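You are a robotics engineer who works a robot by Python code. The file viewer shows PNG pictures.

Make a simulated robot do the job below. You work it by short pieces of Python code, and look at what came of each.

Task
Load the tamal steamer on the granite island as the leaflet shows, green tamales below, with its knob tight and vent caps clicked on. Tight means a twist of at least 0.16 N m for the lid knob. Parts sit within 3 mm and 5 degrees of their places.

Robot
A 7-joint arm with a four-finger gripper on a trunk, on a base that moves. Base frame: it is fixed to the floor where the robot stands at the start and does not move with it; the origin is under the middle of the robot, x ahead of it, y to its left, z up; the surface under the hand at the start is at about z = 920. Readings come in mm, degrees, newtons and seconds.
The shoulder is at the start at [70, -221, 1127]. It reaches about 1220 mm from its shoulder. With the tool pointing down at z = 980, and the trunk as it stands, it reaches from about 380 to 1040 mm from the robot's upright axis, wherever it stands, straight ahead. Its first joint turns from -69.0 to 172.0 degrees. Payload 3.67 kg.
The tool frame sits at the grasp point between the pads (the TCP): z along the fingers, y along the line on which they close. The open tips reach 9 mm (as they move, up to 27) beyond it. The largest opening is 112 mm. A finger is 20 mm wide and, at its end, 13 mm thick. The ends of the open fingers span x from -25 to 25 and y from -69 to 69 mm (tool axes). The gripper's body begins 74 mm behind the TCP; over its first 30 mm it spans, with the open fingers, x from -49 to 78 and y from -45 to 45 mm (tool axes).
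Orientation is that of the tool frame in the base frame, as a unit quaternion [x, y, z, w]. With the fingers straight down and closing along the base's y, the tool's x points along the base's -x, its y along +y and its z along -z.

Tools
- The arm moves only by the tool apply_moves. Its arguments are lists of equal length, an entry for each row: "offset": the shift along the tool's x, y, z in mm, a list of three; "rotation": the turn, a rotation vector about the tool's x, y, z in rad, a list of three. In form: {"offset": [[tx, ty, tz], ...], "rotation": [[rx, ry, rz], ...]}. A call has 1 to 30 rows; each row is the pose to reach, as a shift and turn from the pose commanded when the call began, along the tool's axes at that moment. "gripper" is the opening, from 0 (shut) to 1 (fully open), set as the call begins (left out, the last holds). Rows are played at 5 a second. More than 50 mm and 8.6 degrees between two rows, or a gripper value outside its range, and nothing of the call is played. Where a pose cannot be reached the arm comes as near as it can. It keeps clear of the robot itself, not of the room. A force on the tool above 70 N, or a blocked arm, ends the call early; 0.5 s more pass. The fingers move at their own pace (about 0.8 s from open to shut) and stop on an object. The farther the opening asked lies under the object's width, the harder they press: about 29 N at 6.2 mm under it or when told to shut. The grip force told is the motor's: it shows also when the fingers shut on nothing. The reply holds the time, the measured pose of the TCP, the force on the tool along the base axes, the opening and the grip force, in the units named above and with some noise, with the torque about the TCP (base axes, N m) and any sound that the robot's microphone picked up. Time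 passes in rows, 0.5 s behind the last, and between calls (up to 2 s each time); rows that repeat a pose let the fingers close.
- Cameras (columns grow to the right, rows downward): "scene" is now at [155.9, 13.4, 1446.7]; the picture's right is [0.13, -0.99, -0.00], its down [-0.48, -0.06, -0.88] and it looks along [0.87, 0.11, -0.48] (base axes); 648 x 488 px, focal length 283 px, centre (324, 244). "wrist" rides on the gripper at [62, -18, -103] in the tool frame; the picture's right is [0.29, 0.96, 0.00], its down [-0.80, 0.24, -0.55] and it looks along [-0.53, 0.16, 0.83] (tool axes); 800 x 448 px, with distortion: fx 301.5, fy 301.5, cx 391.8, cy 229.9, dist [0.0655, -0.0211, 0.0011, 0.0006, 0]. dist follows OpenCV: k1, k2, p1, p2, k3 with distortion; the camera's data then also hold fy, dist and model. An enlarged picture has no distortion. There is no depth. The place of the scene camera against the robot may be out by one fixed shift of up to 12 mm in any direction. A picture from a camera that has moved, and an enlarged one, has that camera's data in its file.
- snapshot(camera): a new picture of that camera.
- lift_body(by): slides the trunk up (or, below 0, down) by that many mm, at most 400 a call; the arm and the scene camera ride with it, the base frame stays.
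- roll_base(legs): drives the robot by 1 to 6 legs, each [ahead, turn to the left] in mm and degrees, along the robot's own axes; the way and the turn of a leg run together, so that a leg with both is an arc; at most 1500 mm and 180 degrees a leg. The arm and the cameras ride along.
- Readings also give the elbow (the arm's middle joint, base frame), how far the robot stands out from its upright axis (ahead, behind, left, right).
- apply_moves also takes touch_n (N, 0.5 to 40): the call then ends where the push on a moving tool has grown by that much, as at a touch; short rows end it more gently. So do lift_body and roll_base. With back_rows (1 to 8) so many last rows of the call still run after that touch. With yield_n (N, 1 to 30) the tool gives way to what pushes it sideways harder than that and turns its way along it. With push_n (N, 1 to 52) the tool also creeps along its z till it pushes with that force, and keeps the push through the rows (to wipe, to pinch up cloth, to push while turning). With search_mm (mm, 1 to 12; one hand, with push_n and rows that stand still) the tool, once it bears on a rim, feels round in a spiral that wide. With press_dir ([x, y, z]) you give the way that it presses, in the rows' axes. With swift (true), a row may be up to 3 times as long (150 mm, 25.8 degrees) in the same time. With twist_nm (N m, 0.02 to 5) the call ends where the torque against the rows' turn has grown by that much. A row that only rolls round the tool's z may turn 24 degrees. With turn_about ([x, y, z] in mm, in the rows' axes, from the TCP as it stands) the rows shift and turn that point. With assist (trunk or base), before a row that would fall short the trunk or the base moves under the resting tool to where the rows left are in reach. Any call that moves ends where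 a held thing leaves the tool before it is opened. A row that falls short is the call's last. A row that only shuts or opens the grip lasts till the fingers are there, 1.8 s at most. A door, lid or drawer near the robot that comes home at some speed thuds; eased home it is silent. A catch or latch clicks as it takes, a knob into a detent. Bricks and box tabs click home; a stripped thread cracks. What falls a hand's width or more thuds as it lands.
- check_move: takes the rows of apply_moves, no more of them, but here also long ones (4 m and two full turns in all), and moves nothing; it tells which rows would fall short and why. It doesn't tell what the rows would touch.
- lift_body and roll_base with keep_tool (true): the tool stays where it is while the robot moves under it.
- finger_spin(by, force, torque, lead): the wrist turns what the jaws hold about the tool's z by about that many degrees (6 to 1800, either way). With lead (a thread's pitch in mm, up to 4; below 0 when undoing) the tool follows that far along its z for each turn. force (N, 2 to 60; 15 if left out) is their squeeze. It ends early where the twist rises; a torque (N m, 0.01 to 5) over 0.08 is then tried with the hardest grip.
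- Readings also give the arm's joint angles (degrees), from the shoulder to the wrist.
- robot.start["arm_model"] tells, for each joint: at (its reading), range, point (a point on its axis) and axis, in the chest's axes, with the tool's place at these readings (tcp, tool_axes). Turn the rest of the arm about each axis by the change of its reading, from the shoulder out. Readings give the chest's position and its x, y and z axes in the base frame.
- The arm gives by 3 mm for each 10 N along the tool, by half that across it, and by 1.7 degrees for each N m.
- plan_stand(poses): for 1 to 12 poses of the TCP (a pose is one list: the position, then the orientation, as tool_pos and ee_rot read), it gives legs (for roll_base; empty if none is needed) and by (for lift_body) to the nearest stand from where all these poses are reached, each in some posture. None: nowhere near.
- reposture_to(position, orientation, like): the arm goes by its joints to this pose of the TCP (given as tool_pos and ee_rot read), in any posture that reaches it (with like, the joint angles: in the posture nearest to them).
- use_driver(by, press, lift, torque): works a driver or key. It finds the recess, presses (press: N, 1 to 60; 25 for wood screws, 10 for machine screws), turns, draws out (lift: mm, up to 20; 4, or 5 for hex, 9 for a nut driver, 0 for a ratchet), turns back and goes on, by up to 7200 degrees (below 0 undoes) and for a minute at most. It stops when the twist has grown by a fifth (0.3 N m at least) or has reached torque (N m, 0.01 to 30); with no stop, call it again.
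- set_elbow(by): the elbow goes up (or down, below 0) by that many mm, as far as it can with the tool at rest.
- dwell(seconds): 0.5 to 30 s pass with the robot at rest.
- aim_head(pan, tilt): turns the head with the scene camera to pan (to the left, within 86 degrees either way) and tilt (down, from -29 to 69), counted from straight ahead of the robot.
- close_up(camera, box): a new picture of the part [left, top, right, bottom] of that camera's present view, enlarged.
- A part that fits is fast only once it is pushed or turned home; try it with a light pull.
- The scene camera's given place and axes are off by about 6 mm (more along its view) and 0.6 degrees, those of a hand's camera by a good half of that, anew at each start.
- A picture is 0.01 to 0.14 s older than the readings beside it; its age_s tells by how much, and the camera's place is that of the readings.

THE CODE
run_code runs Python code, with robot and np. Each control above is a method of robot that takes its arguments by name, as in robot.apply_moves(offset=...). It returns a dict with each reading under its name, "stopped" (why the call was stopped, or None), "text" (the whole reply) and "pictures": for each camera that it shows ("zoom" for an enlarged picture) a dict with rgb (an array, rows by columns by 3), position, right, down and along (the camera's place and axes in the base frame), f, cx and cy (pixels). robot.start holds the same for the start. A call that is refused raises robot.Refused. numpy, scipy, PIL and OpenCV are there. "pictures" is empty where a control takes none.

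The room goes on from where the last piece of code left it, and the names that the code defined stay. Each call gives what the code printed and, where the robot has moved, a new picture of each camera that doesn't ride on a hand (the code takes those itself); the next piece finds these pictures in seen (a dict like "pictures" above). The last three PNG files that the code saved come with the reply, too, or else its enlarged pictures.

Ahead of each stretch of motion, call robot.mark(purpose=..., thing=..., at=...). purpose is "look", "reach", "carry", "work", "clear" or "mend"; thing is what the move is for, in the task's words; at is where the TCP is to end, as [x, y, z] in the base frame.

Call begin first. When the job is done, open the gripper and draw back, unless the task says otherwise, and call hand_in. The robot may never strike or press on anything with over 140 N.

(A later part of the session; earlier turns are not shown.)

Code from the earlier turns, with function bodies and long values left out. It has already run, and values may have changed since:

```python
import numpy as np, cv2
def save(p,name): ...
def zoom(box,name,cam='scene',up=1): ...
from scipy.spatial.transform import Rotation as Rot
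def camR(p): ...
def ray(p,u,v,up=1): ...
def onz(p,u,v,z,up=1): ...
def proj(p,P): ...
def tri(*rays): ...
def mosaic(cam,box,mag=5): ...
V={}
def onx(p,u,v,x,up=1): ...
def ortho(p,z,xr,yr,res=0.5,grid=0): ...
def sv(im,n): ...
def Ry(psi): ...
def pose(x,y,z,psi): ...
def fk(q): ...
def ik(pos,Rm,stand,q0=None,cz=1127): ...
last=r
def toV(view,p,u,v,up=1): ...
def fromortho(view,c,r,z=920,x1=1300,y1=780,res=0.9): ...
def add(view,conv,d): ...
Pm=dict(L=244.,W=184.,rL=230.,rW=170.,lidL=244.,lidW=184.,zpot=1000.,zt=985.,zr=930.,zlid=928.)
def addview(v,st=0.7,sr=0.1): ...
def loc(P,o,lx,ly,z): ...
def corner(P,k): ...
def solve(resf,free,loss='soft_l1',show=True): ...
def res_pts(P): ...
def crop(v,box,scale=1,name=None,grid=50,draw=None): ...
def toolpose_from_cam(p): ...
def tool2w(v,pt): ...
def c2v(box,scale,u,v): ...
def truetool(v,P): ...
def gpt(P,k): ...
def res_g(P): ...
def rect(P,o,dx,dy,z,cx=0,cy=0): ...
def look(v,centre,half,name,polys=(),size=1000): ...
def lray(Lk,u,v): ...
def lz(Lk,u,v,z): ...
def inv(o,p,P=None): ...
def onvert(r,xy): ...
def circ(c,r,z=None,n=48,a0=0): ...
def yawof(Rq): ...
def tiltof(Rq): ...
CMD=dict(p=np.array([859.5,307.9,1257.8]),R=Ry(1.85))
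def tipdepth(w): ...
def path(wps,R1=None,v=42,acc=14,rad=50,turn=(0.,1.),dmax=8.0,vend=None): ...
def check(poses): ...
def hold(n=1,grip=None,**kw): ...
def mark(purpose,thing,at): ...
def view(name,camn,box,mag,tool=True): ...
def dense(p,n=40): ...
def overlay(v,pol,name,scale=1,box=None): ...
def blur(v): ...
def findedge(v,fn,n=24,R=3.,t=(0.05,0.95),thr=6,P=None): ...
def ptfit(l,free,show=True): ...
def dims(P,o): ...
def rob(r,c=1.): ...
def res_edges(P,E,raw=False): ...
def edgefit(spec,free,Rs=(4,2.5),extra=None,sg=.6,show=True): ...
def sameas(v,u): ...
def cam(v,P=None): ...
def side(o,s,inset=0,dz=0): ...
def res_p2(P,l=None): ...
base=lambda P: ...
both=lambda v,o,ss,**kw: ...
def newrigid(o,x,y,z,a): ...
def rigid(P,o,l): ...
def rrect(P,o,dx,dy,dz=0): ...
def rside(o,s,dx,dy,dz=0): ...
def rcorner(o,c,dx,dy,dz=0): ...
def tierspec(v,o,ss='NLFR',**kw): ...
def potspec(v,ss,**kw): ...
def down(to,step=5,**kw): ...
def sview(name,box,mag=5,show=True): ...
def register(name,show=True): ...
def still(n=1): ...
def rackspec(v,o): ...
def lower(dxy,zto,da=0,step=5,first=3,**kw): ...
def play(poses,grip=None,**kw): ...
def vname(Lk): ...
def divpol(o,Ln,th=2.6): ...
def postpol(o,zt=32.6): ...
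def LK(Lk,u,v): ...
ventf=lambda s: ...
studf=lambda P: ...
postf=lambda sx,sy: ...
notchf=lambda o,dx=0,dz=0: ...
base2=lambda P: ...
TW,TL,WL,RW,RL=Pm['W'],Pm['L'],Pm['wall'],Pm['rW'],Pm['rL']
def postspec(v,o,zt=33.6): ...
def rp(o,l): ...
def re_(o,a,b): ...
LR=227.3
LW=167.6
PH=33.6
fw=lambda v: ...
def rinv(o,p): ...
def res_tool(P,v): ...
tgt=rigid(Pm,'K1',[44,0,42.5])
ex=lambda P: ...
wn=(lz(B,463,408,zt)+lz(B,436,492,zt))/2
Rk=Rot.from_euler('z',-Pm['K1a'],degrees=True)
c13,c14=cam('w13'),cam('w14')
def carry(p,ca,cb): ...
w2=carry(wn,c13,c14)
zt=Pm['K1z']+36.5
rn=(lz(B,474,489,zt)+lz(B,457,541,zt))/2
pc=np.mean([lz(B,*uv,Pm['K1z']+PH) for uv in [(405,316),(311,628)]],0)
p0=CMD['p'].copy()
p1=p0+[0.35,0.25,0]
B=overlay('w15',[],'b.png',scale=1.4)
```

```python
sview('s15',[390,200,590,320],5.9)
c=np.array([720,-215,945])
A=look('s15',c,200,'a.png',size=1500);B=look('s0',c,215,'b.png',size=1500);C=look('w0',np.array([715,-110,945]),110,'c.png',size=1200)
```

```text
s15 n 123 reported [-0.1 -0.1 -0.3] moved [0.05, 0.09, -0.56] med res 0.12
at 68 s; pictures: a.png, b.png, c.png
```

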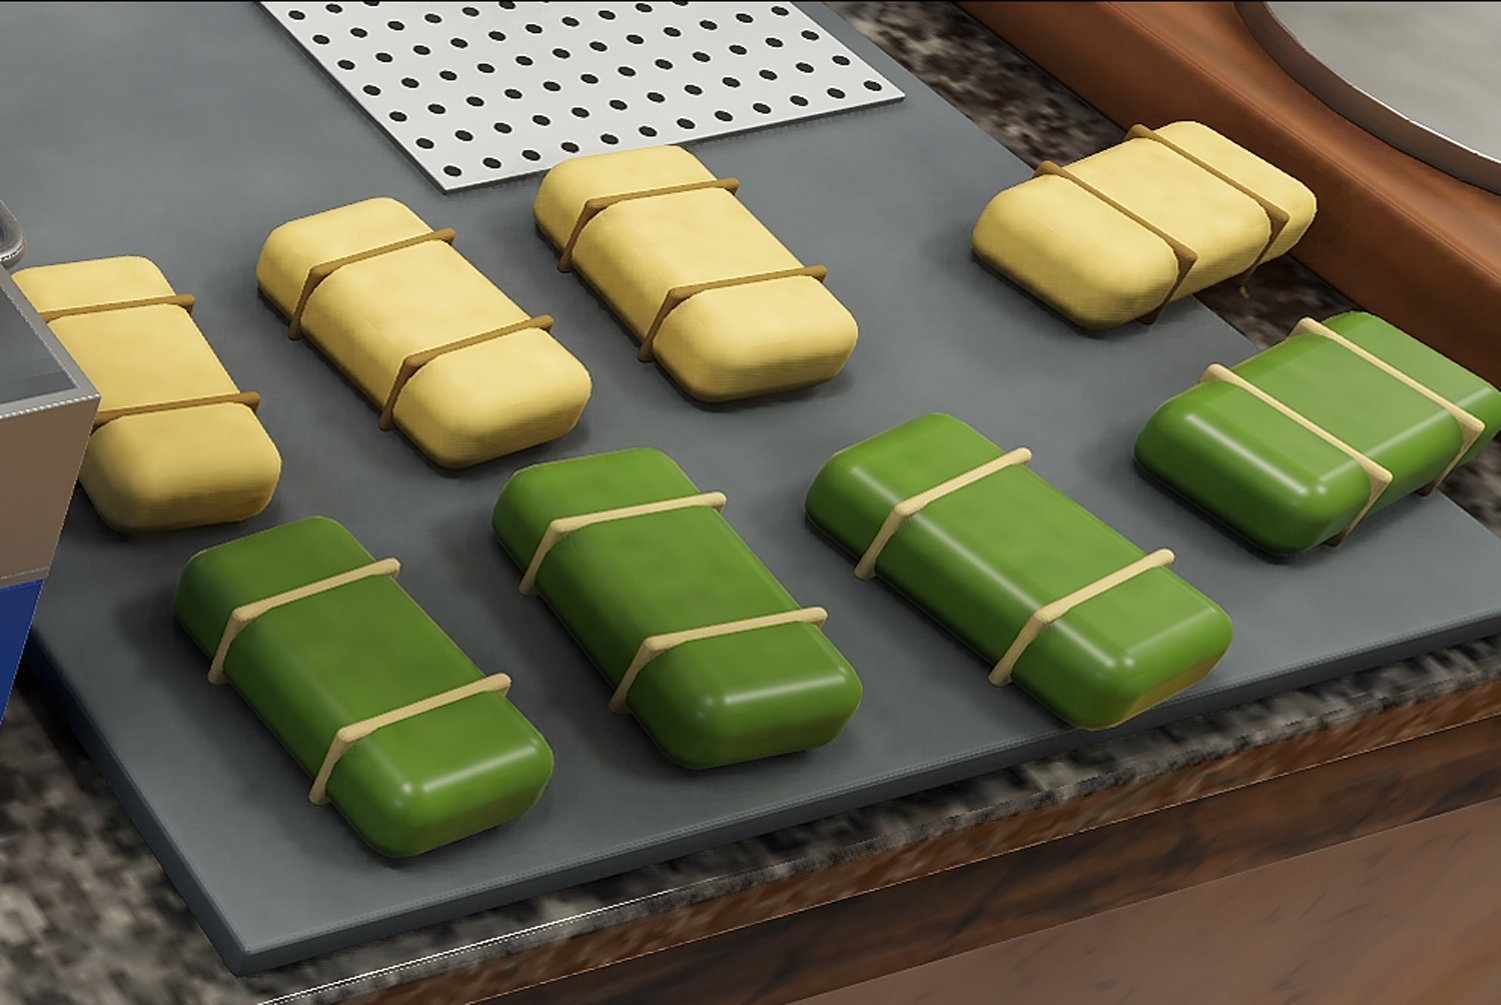

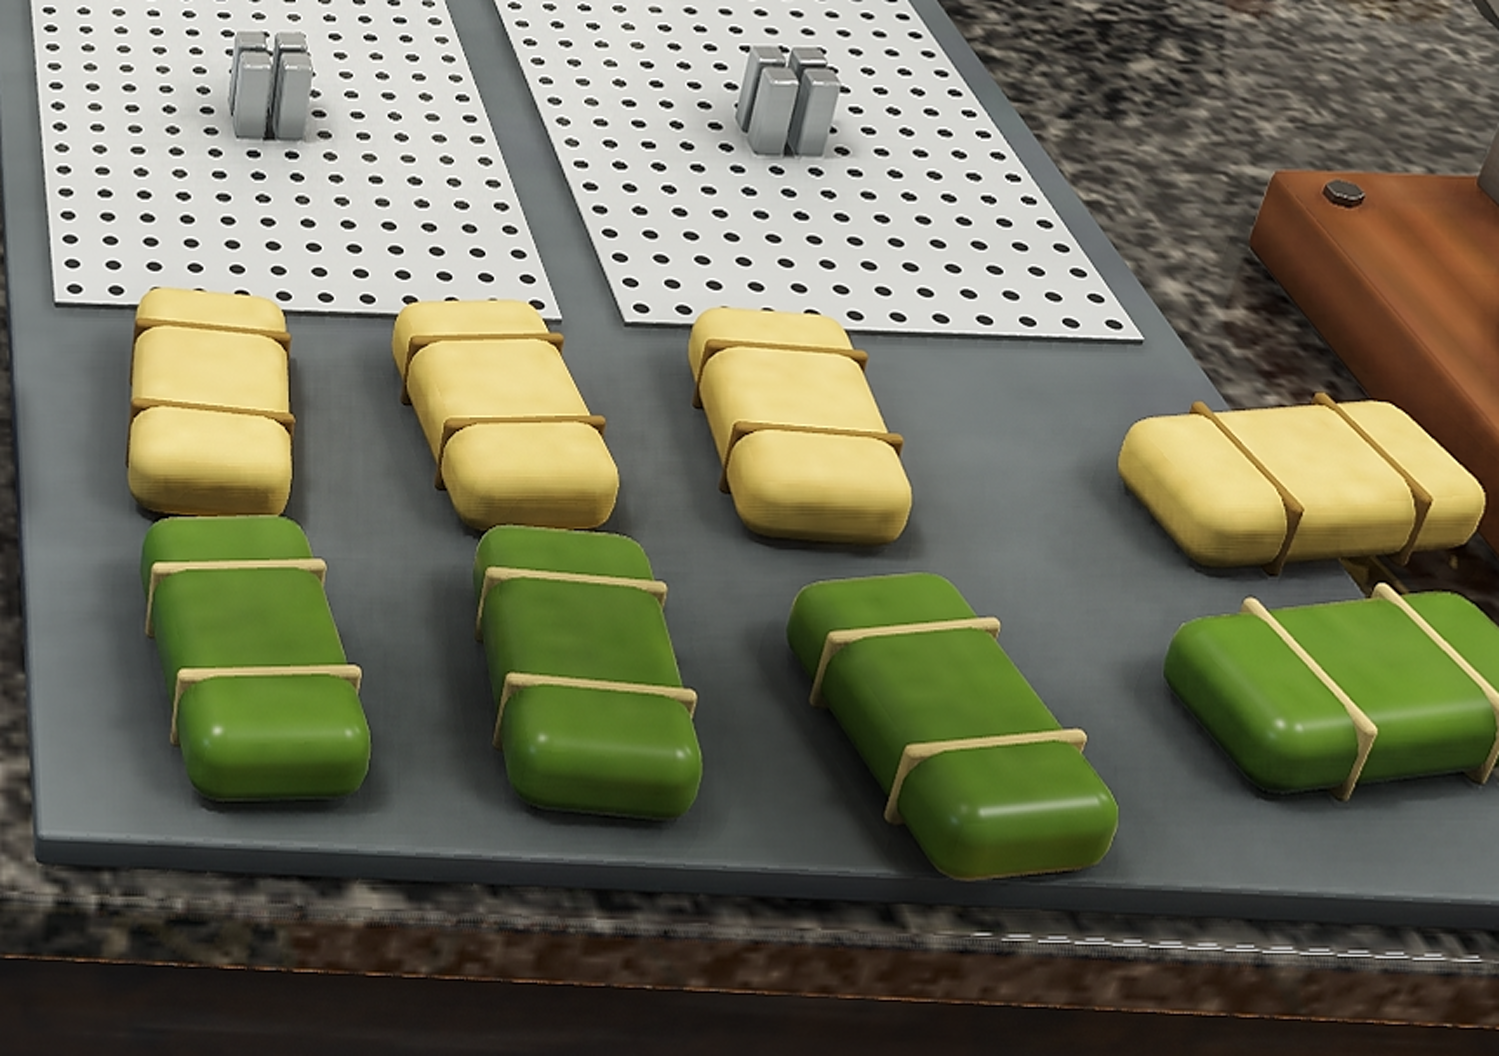

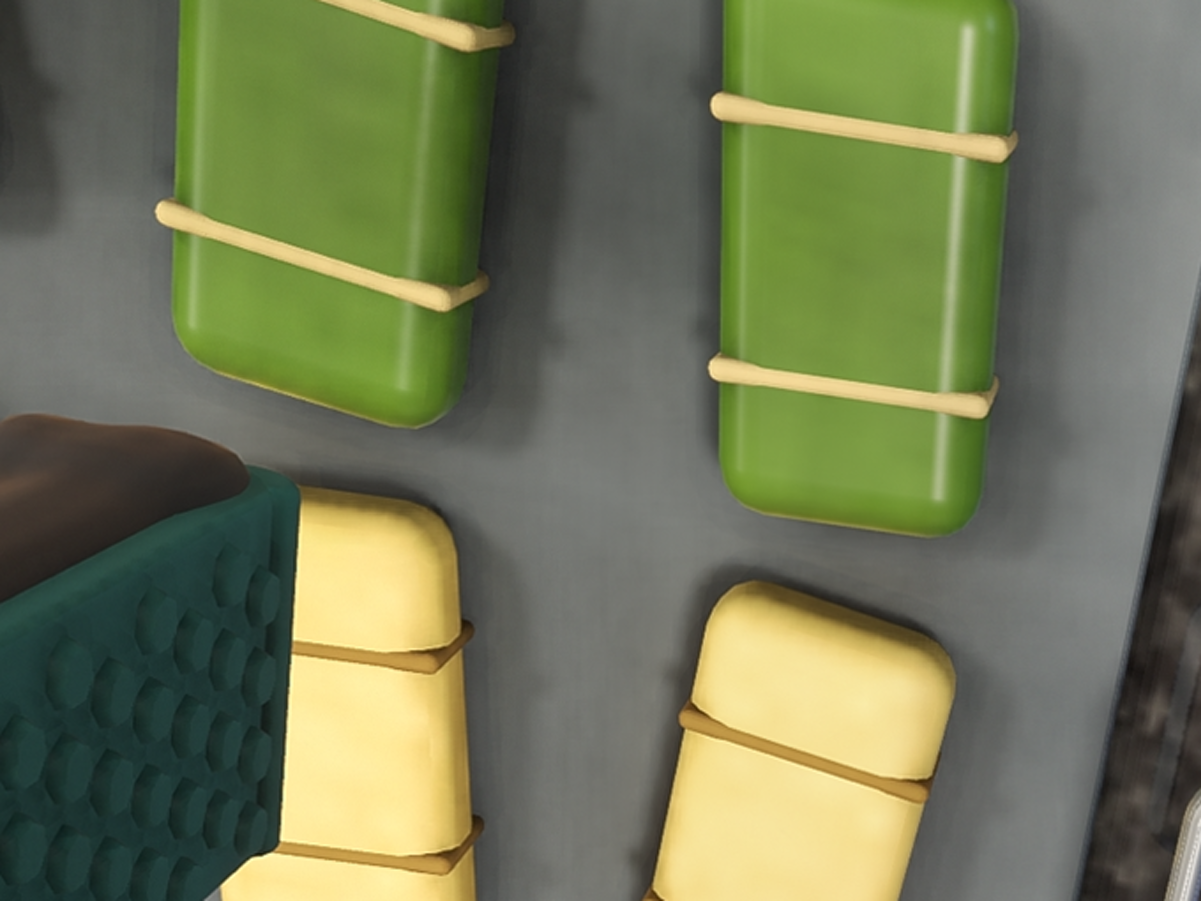

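```python
TT={'G1':dict(A=[(238,615),(395,565),(343,737),(504,680)],B=[(157,568),(322,565),(183,676),(357,671)],C=[(984,406),(715,367),(1003,150),(717,105)]),
'G2':dict(A=[(558,527),(721,497),(652,645),(822,613)],B=[(488,573),(662,587),(511,680),(692,695)],C=[(443,298),(162,211),None,None]),
'G3':dict(A=[(902,509),(1027,454),(1043,616),(1168,555)],B=[(833,637),(995,623),(910,750),(1081,735)]),
'G4':dict(A=[(1385,478),(1212,371),(1478,426),(1306,324)],B=[(1371,732),(1250,603),None,(1381,590)]),
'Y1':dict(A=[None,(189,299),None,(255,398)],B=[(139,323),(287,339),(136,402),(291,418)],C=[None,None,(919,794),(686,717)]),
'Y2':dict(A=[(316,272),(450,234),(410,362),(548,320)],B=[(414,341),(560,337),(449,423),(602,419)],C=[(441,865),None,(431,663),None]),
'Y3':dict(A=[(594,204),(735,183),(675,294),(823,271)],B=[(711,344),(863,355),(739,427),(899,439)]),
'Y4':dict(A=[(1191,257),(1044,166),(1283,216),(1137,129)],B=[(1298,510),(1197,406),(1427,500),(1320,397)])}
pl=[];fr=[]
for c in 'GY': Pm.update({c+'tx':21.,c+'ty':24.,c+'tz':955.});fr+=[c+'tx',c+'ty',c+'tz']
for o,d in TT.items():
    i=int(o[1])-1;Pm.update({o+'x':670. if o[0]=='G' else 780.,o+'y':-70.-95*i,o+'a':5. if i<3 else 100.});fr+=[o+k for k in 'xya']
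    for k,l in d.items():
        Lk=dict(A=A,B=B,C=C)[k]
        for (sx,sy),uv in zip([(1,1),(1,-1),(-1,1),(-1,-1)],l):
            if uv: pl.append((vname(Lk),lambda P,o=o,sx=sx,sy=sy:loc(P,o,sx*P[o[0]+'tx'],sy*P[o[0]+'ty'],P[o[0]+'tz']),LK(Lk,*uv)))
solve(lambda P:res_p2(P,pl),fr);print(np.abs(res_p2(Pm,pl)).max())
pol=[]
for o in TT:
    for z in (937,949): pol.append(rect(Pm,o,90,48,z))
sv(ortho(cam('w0'),943,(600,850),(-460,-20),0.35,10),'a.png')
look('s0',np.array([720,-215,945]),215,'b.png',size=1500,polys=pol);
```

```text
Gtx=19.97(0.08)  Gty=23.29(0.09)  Gtz=956.03(0.19)  Ytx=20.01(0.12)  Yty=23.12(0.10)  Ytz=955.89(0.24)  G1x=669.20(0.15)  G1y=-70.81(0.15)  G1a=8.80(0.23)  G2x=675.28(0.17)  G2y=-160.77(0.18)  G2a=0.24(0.26)  G3x=667.67(0.25)  G3y=-253.54(0.26)  G3a=13.54(0.36)  G4x=692.12(0.32)  G4y=-368.47(0.33)  G4a=105.34(0.42)  Y1x=776.01(0.27)  Y1y=-63.76(0.19)  Y1a=-2.07(0.38)  Y2x=782.13(0.27)  Y2y=-153.54(0.21)  Y2a=8.78(0.34)  Y3x=788.13(0.35)  Y3y=-243.46(0.29)  Y3a=-0.20(0.40)  Y4x=777.83(0.36)  Y4y=-386.06(0.35)  Y4a=103.57(0.41)
1.7199501937112132
at 68 s; pictures: a.png, b.png
```

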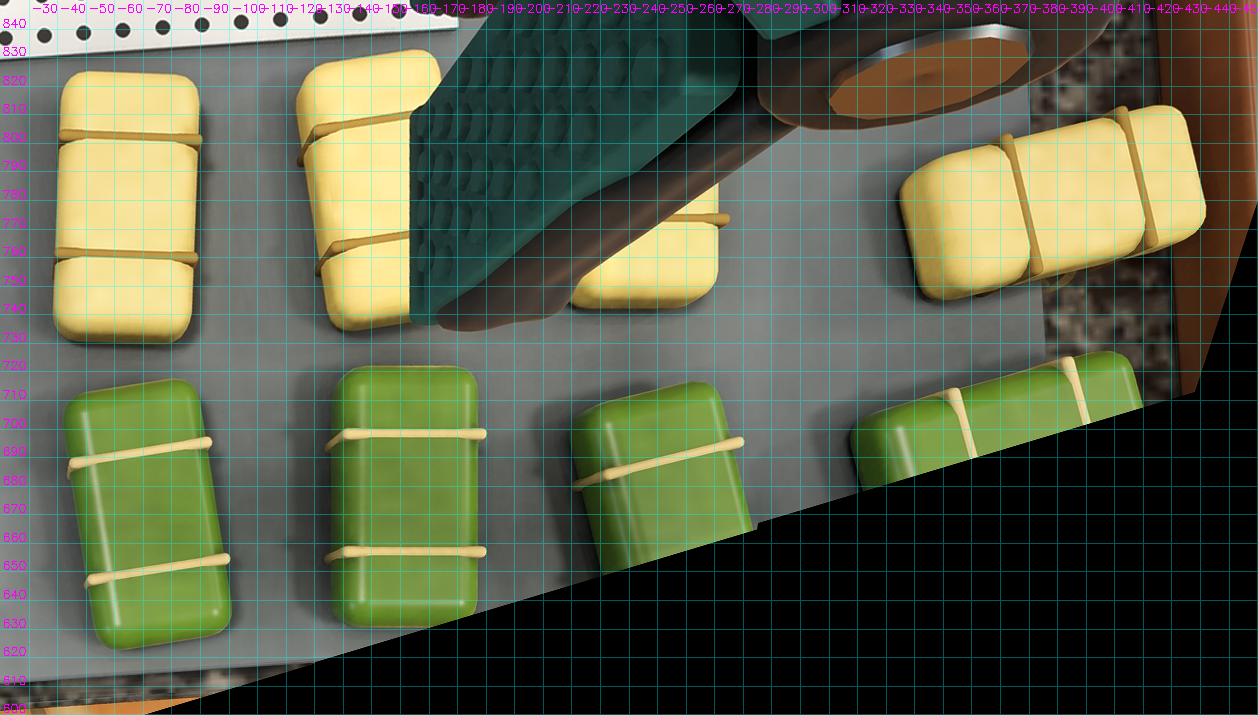

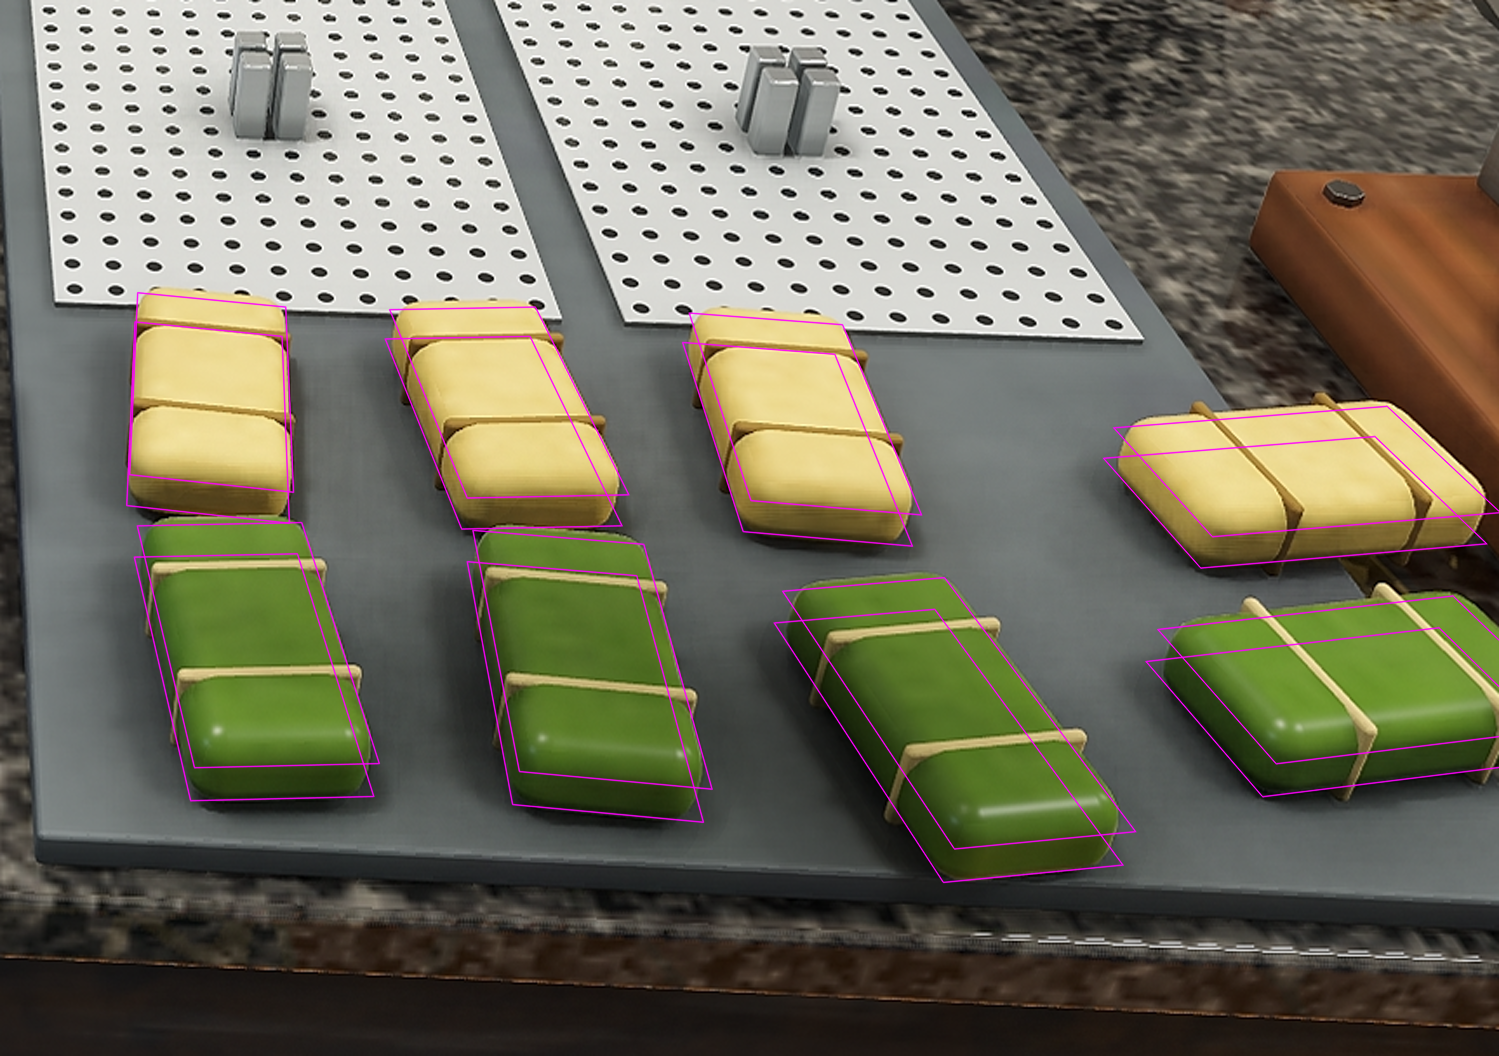

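```python
V['leaf']=mosaic('scene',[300,100,400,190],6)
sv(cv2.resize(V['leaf']['rgb'],None,fx=2,fy=2,interpolation=cv2.INTER_CUBIC),'a.png')
crop('w1',[0,560,460,1290],1.5,'b.png');
```

```text
at 68 s; pictures: a.png, b.png
```

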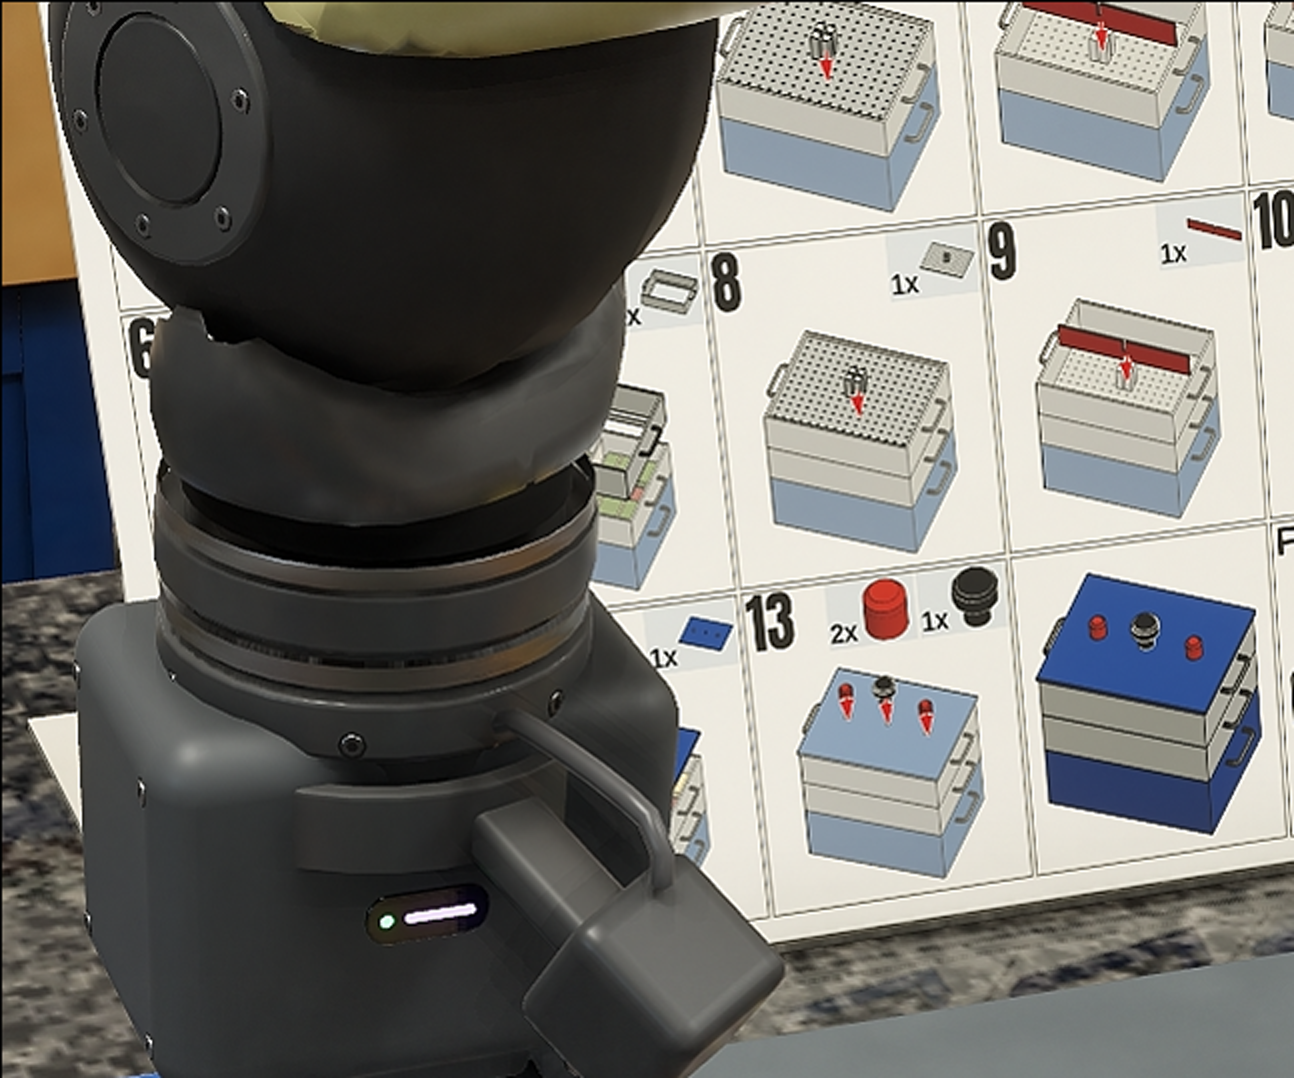

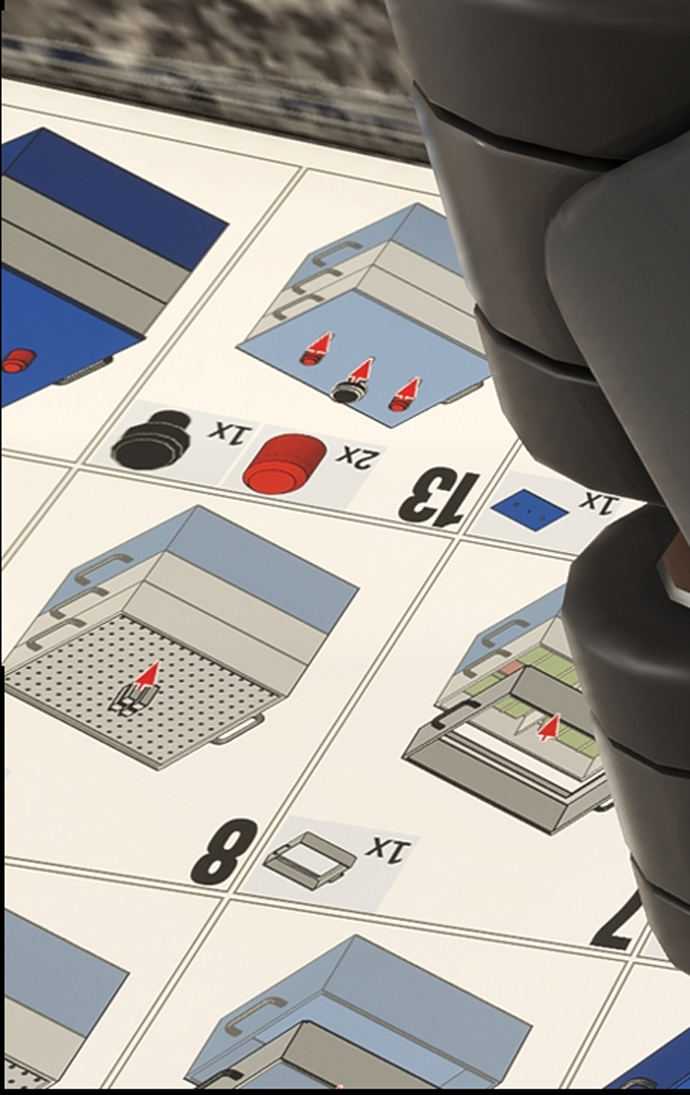

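```python
p=V['s1']
def s1px(u,v): return np.array([(u-324)/283*p['f']+p['cx'],(v-244)/283*p['f']+p['cy']])
a=s1px(315,125);b=s1px(341,149)
L6=overlay('s1',[],'a.png',scale=8,box=[int(a[0]),int(a[1]),int(b[0]),int(b[1])])
a=s1px(319,153);b=s1px(345,177)
L11=overlay('s1',[],'b.png',scale=8,box=[int(a[0]),int(a[1]),int(b[0]),int(b[1])])
```

```text
at 68 s; pictures: a.png, b.png
```

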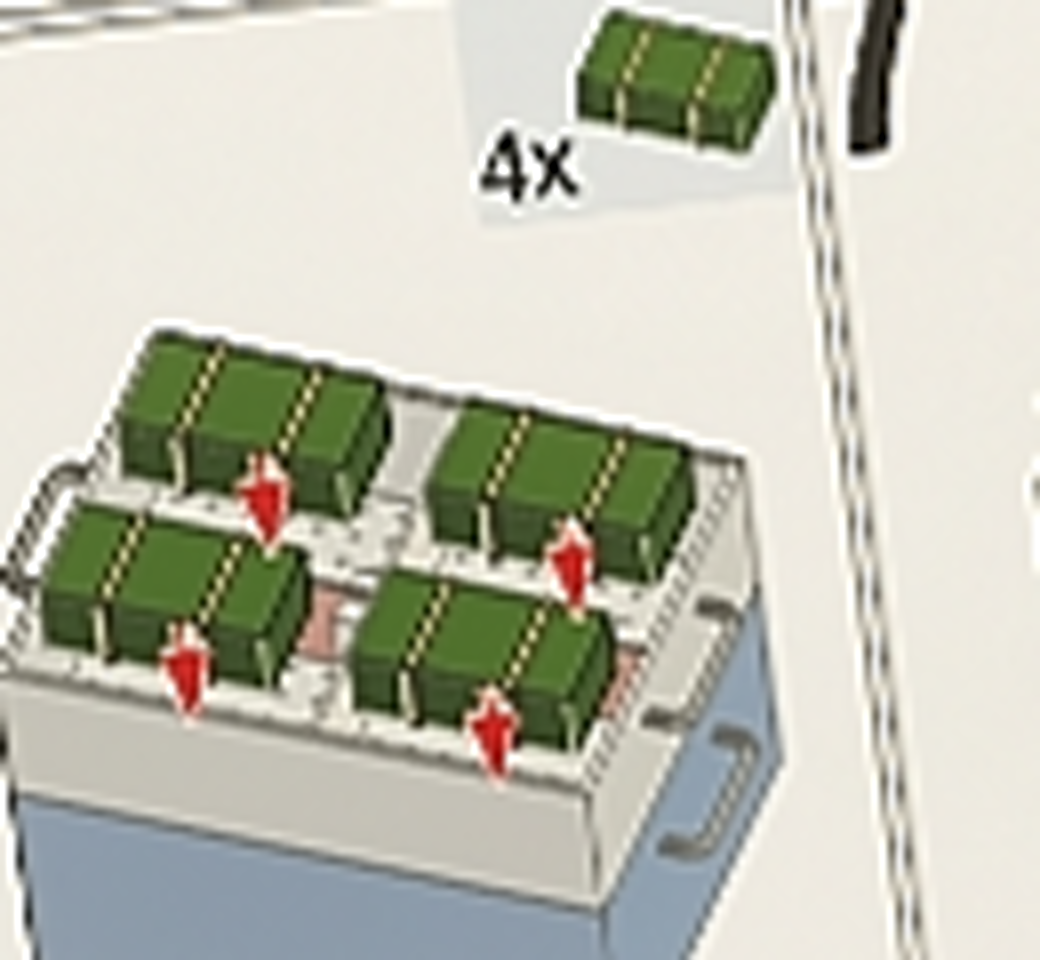

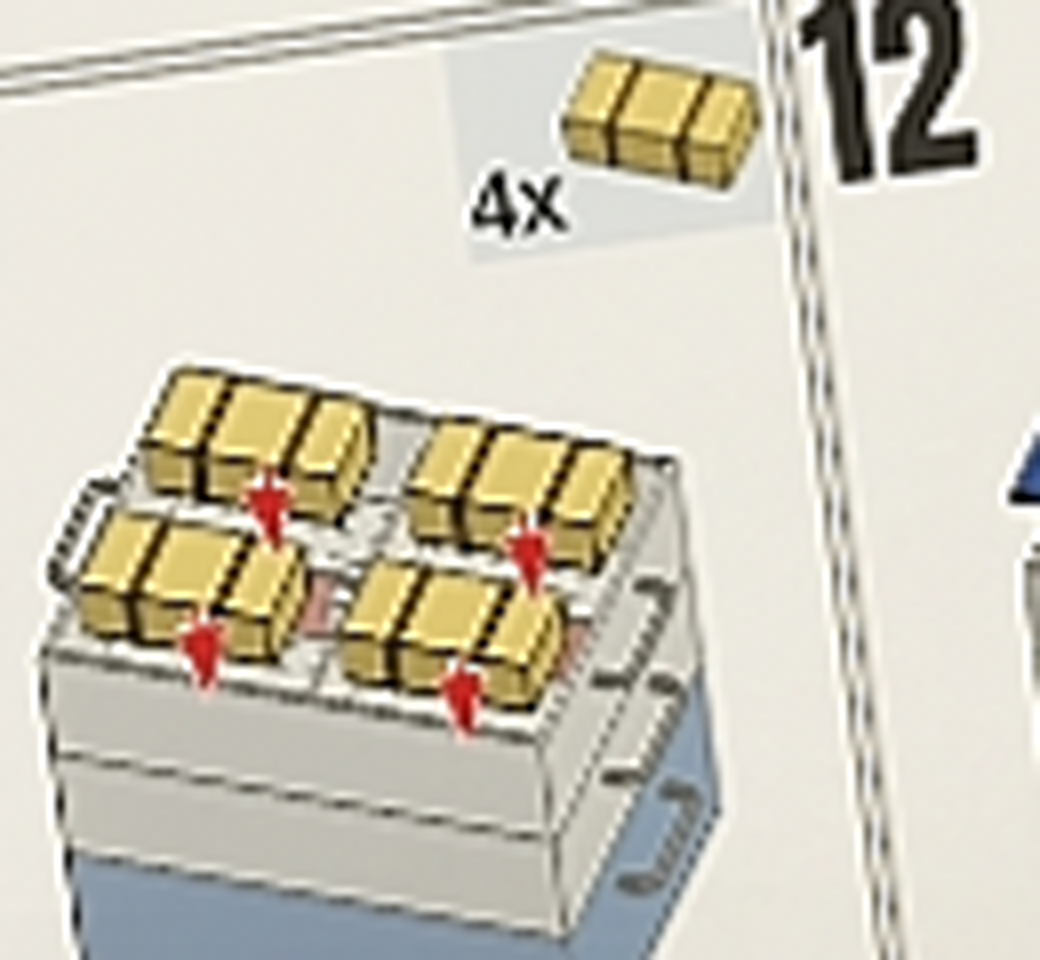

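```python
p0=CMD['p'].copy()
mark('clear','first white divider',p0+[0,0,70])
hold(1,grip=16)
g=loc(Pm,'G1',0,0,965)
mark('reach','first green tamal',g)
ps=path([p0+[0,0,70],g+[0,0,165],g+[0,0,55]],Pm['G1a'],rad=[30,55,0],turn=(.2,.9))
print(len(ps),check(ps))
def playg(ps,k,grip,**kw):
    """rows up to k with the grip as it is, the rest with the new opening"""
    play(ps[:k],quiet=True);return play(ps[k:],grip=grip,**kw)
print([np.round(p,0).tolist() for p,_ in ps])
```

```text
t=68.5 n=1 pos [ 793.3  152.  1053.6] err [ 1.1  0.6 -1. ] yaw 4.13 tilt [-0.11, -0.0] F [-0.1, -1.0, -0.4] T [-0.02, 0.01, 0.01] w 16.0 g 0.1 q [159.9, 14.3, 17.1, 122.0, -27.0, -45.4, 29.3] stopped None ['mean force: [-0.08, 0.05, 0.41]', "joints allow a turn about the tool's z of: [120.0, -230.0]"]
13 every row is in reach
[[792.0, 151.0, 1061.0], [792.0, 151.0, 1081.0], [790.0, 148.0, 1113.0], [773.0, 116.0, 1125.0], [753.0, 81.0, 1126.0], [733.0, 45.0, 1127.0], [714.0, 9.0, 1128.0], [694.0, -26.0, 1129.0], [676.0, -59.0, 1116.0], [669.0, -71.0, 1079.0], [669.0, -71.0, 1046.0], [669.0, -71.0, 1027.0], [669.0, -71.0, 1020.0]]
at 68 s; pictures: scene
```

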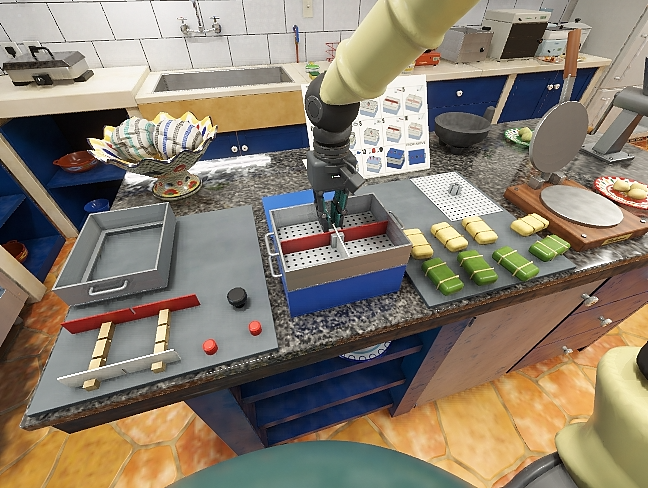

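```python
play(ps,grip=68)
view('w16','wrist',[100,0,700,300],2)
def tampol(o,z=956): return [rect(Pm,o,40,46.5,z),rect(Pm,o,90,48,z-10)]
overlay('w16',tampol('G1')+tampol('G2')+tampol('Y1'),'a.png')
sview('s16',[255,165,425,300],5.9)
overlay('s16',[rrect(Pm,'T1',TW,TL),rrect(Pm,'K1',2.5,LR,36.5),rrect(Pm,'K1',LW,2.5,36.5)],'b.png',scale=1.3)
V['leaf']=mosaic('scene',[298,72,406,190],6)
sv(cv2.resize(V['leaf']['rgb'],None,fx=1.5,fy=1.5,interpolation=cv2.INTER_CUBIC),'c.png')
```

```text
t=72.2 n=13 pos [ 668.9  -70.  1020. ] err [-0.3  0.8  0. ] yaw 8.83 tilt [-0.47, 0.08] F [0.0, -0.4, -0.1] T [0.02, 0.02, 0.03] w 68.2 g 0.1 q [154.8, 81.1, 38.9, 136.0, -74.5, -93.6, 44.2] stopped None ["joints allow a turn about the tool's z of: [130.0, -210.0]"]
s16 n 79 reported [ 0.1 -0.7 -3.6] moved [-0.03, -0.98, -3.86] med res 0.09
at 72 s; pictures: scene, a.png, b.png, c.png
```

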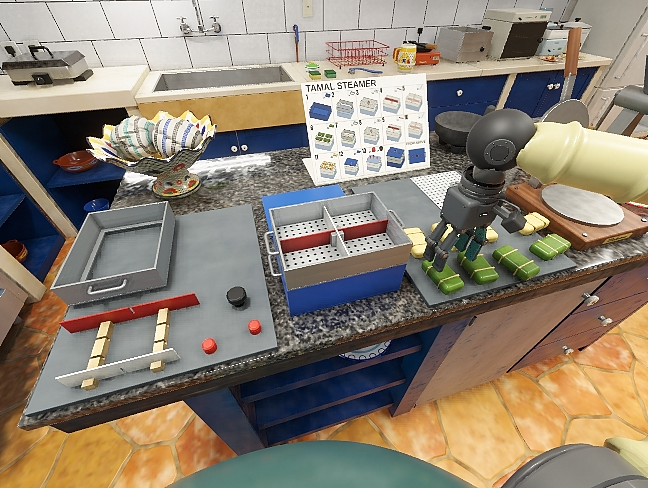

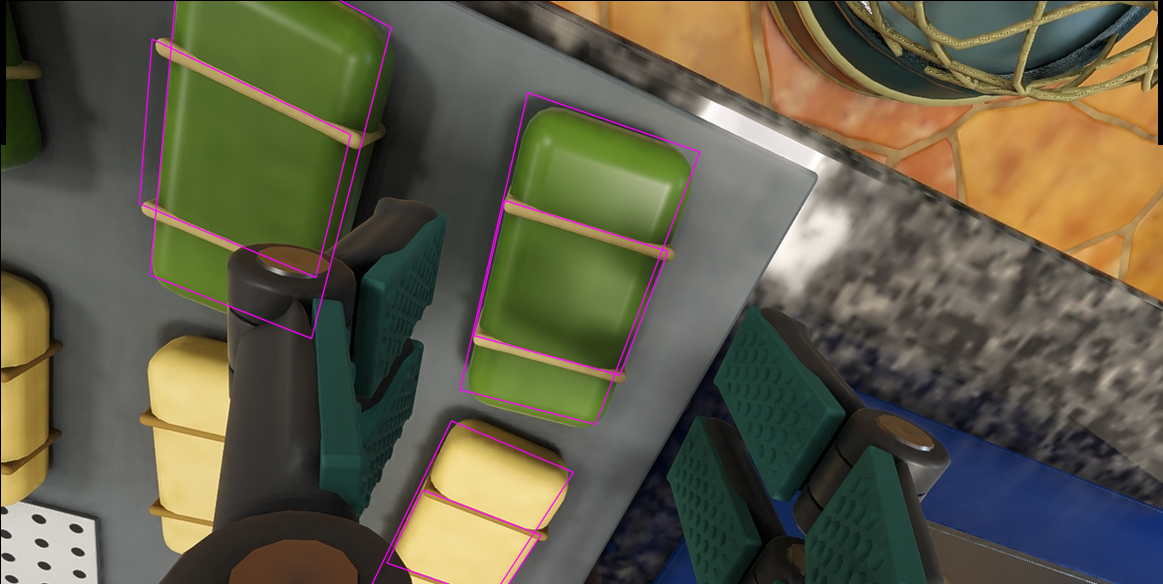

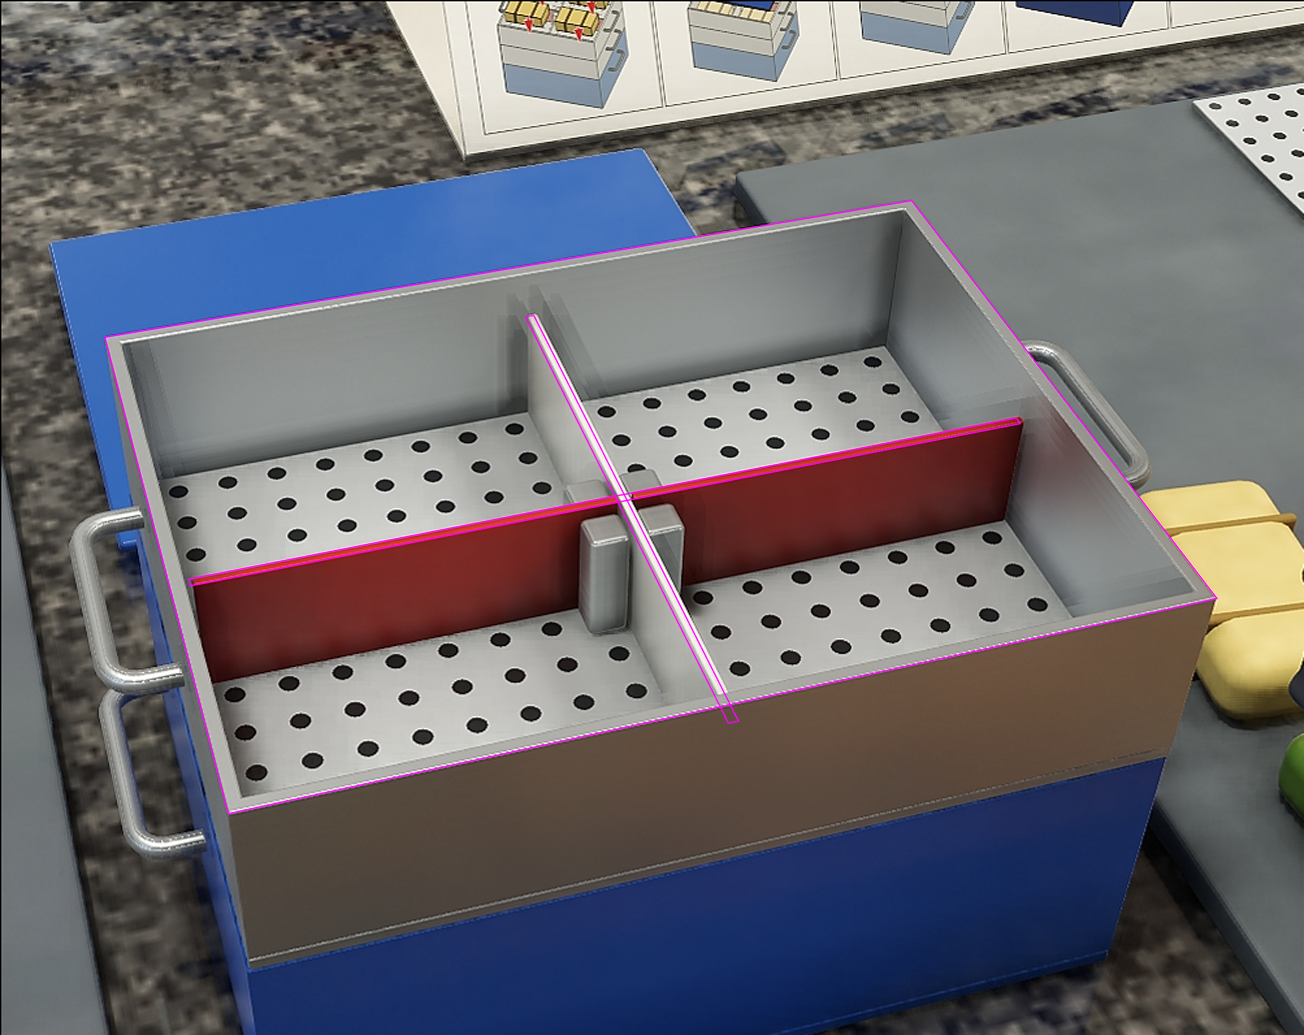

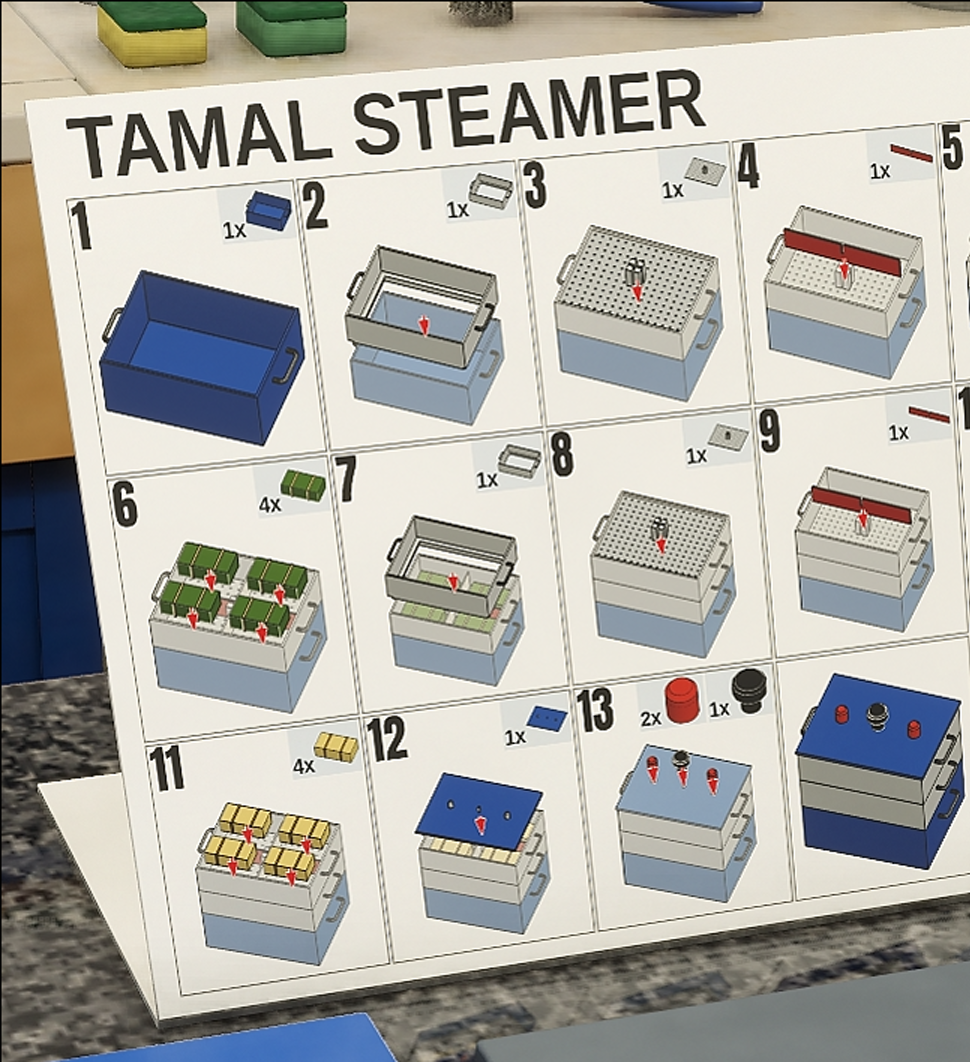

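```python
print(last['elbow'],last['chest position'])
src=np.float32([[66,200],[731,142],[791,901],[182,996]]);src=(src+.5)/1.5-.5
Hh=cv2.getPerspectiveTransform(src,np.float32([[0,0],[3,0],[3,3],[0,3]]))
def panel(c,r,S=1200):
    M=np.array([[S,0,-c*S],[0,S*1.1,-(r+.15)*S*1.1],[0,0,1]])@Hh
    return cv2.warpPerspective(V['leaf']['rgb'],M,(S,int(S*.95)),flags=cv2.INTER_CUBIC)
sv(panel(0,1),'a.png');sv(panel(0,2),'b.png')
```

```text
[351.3, -430.3, 1205.1] [192.4, 296.2, 1123.6]
at 72 s; pictures: a.png, b.png
```

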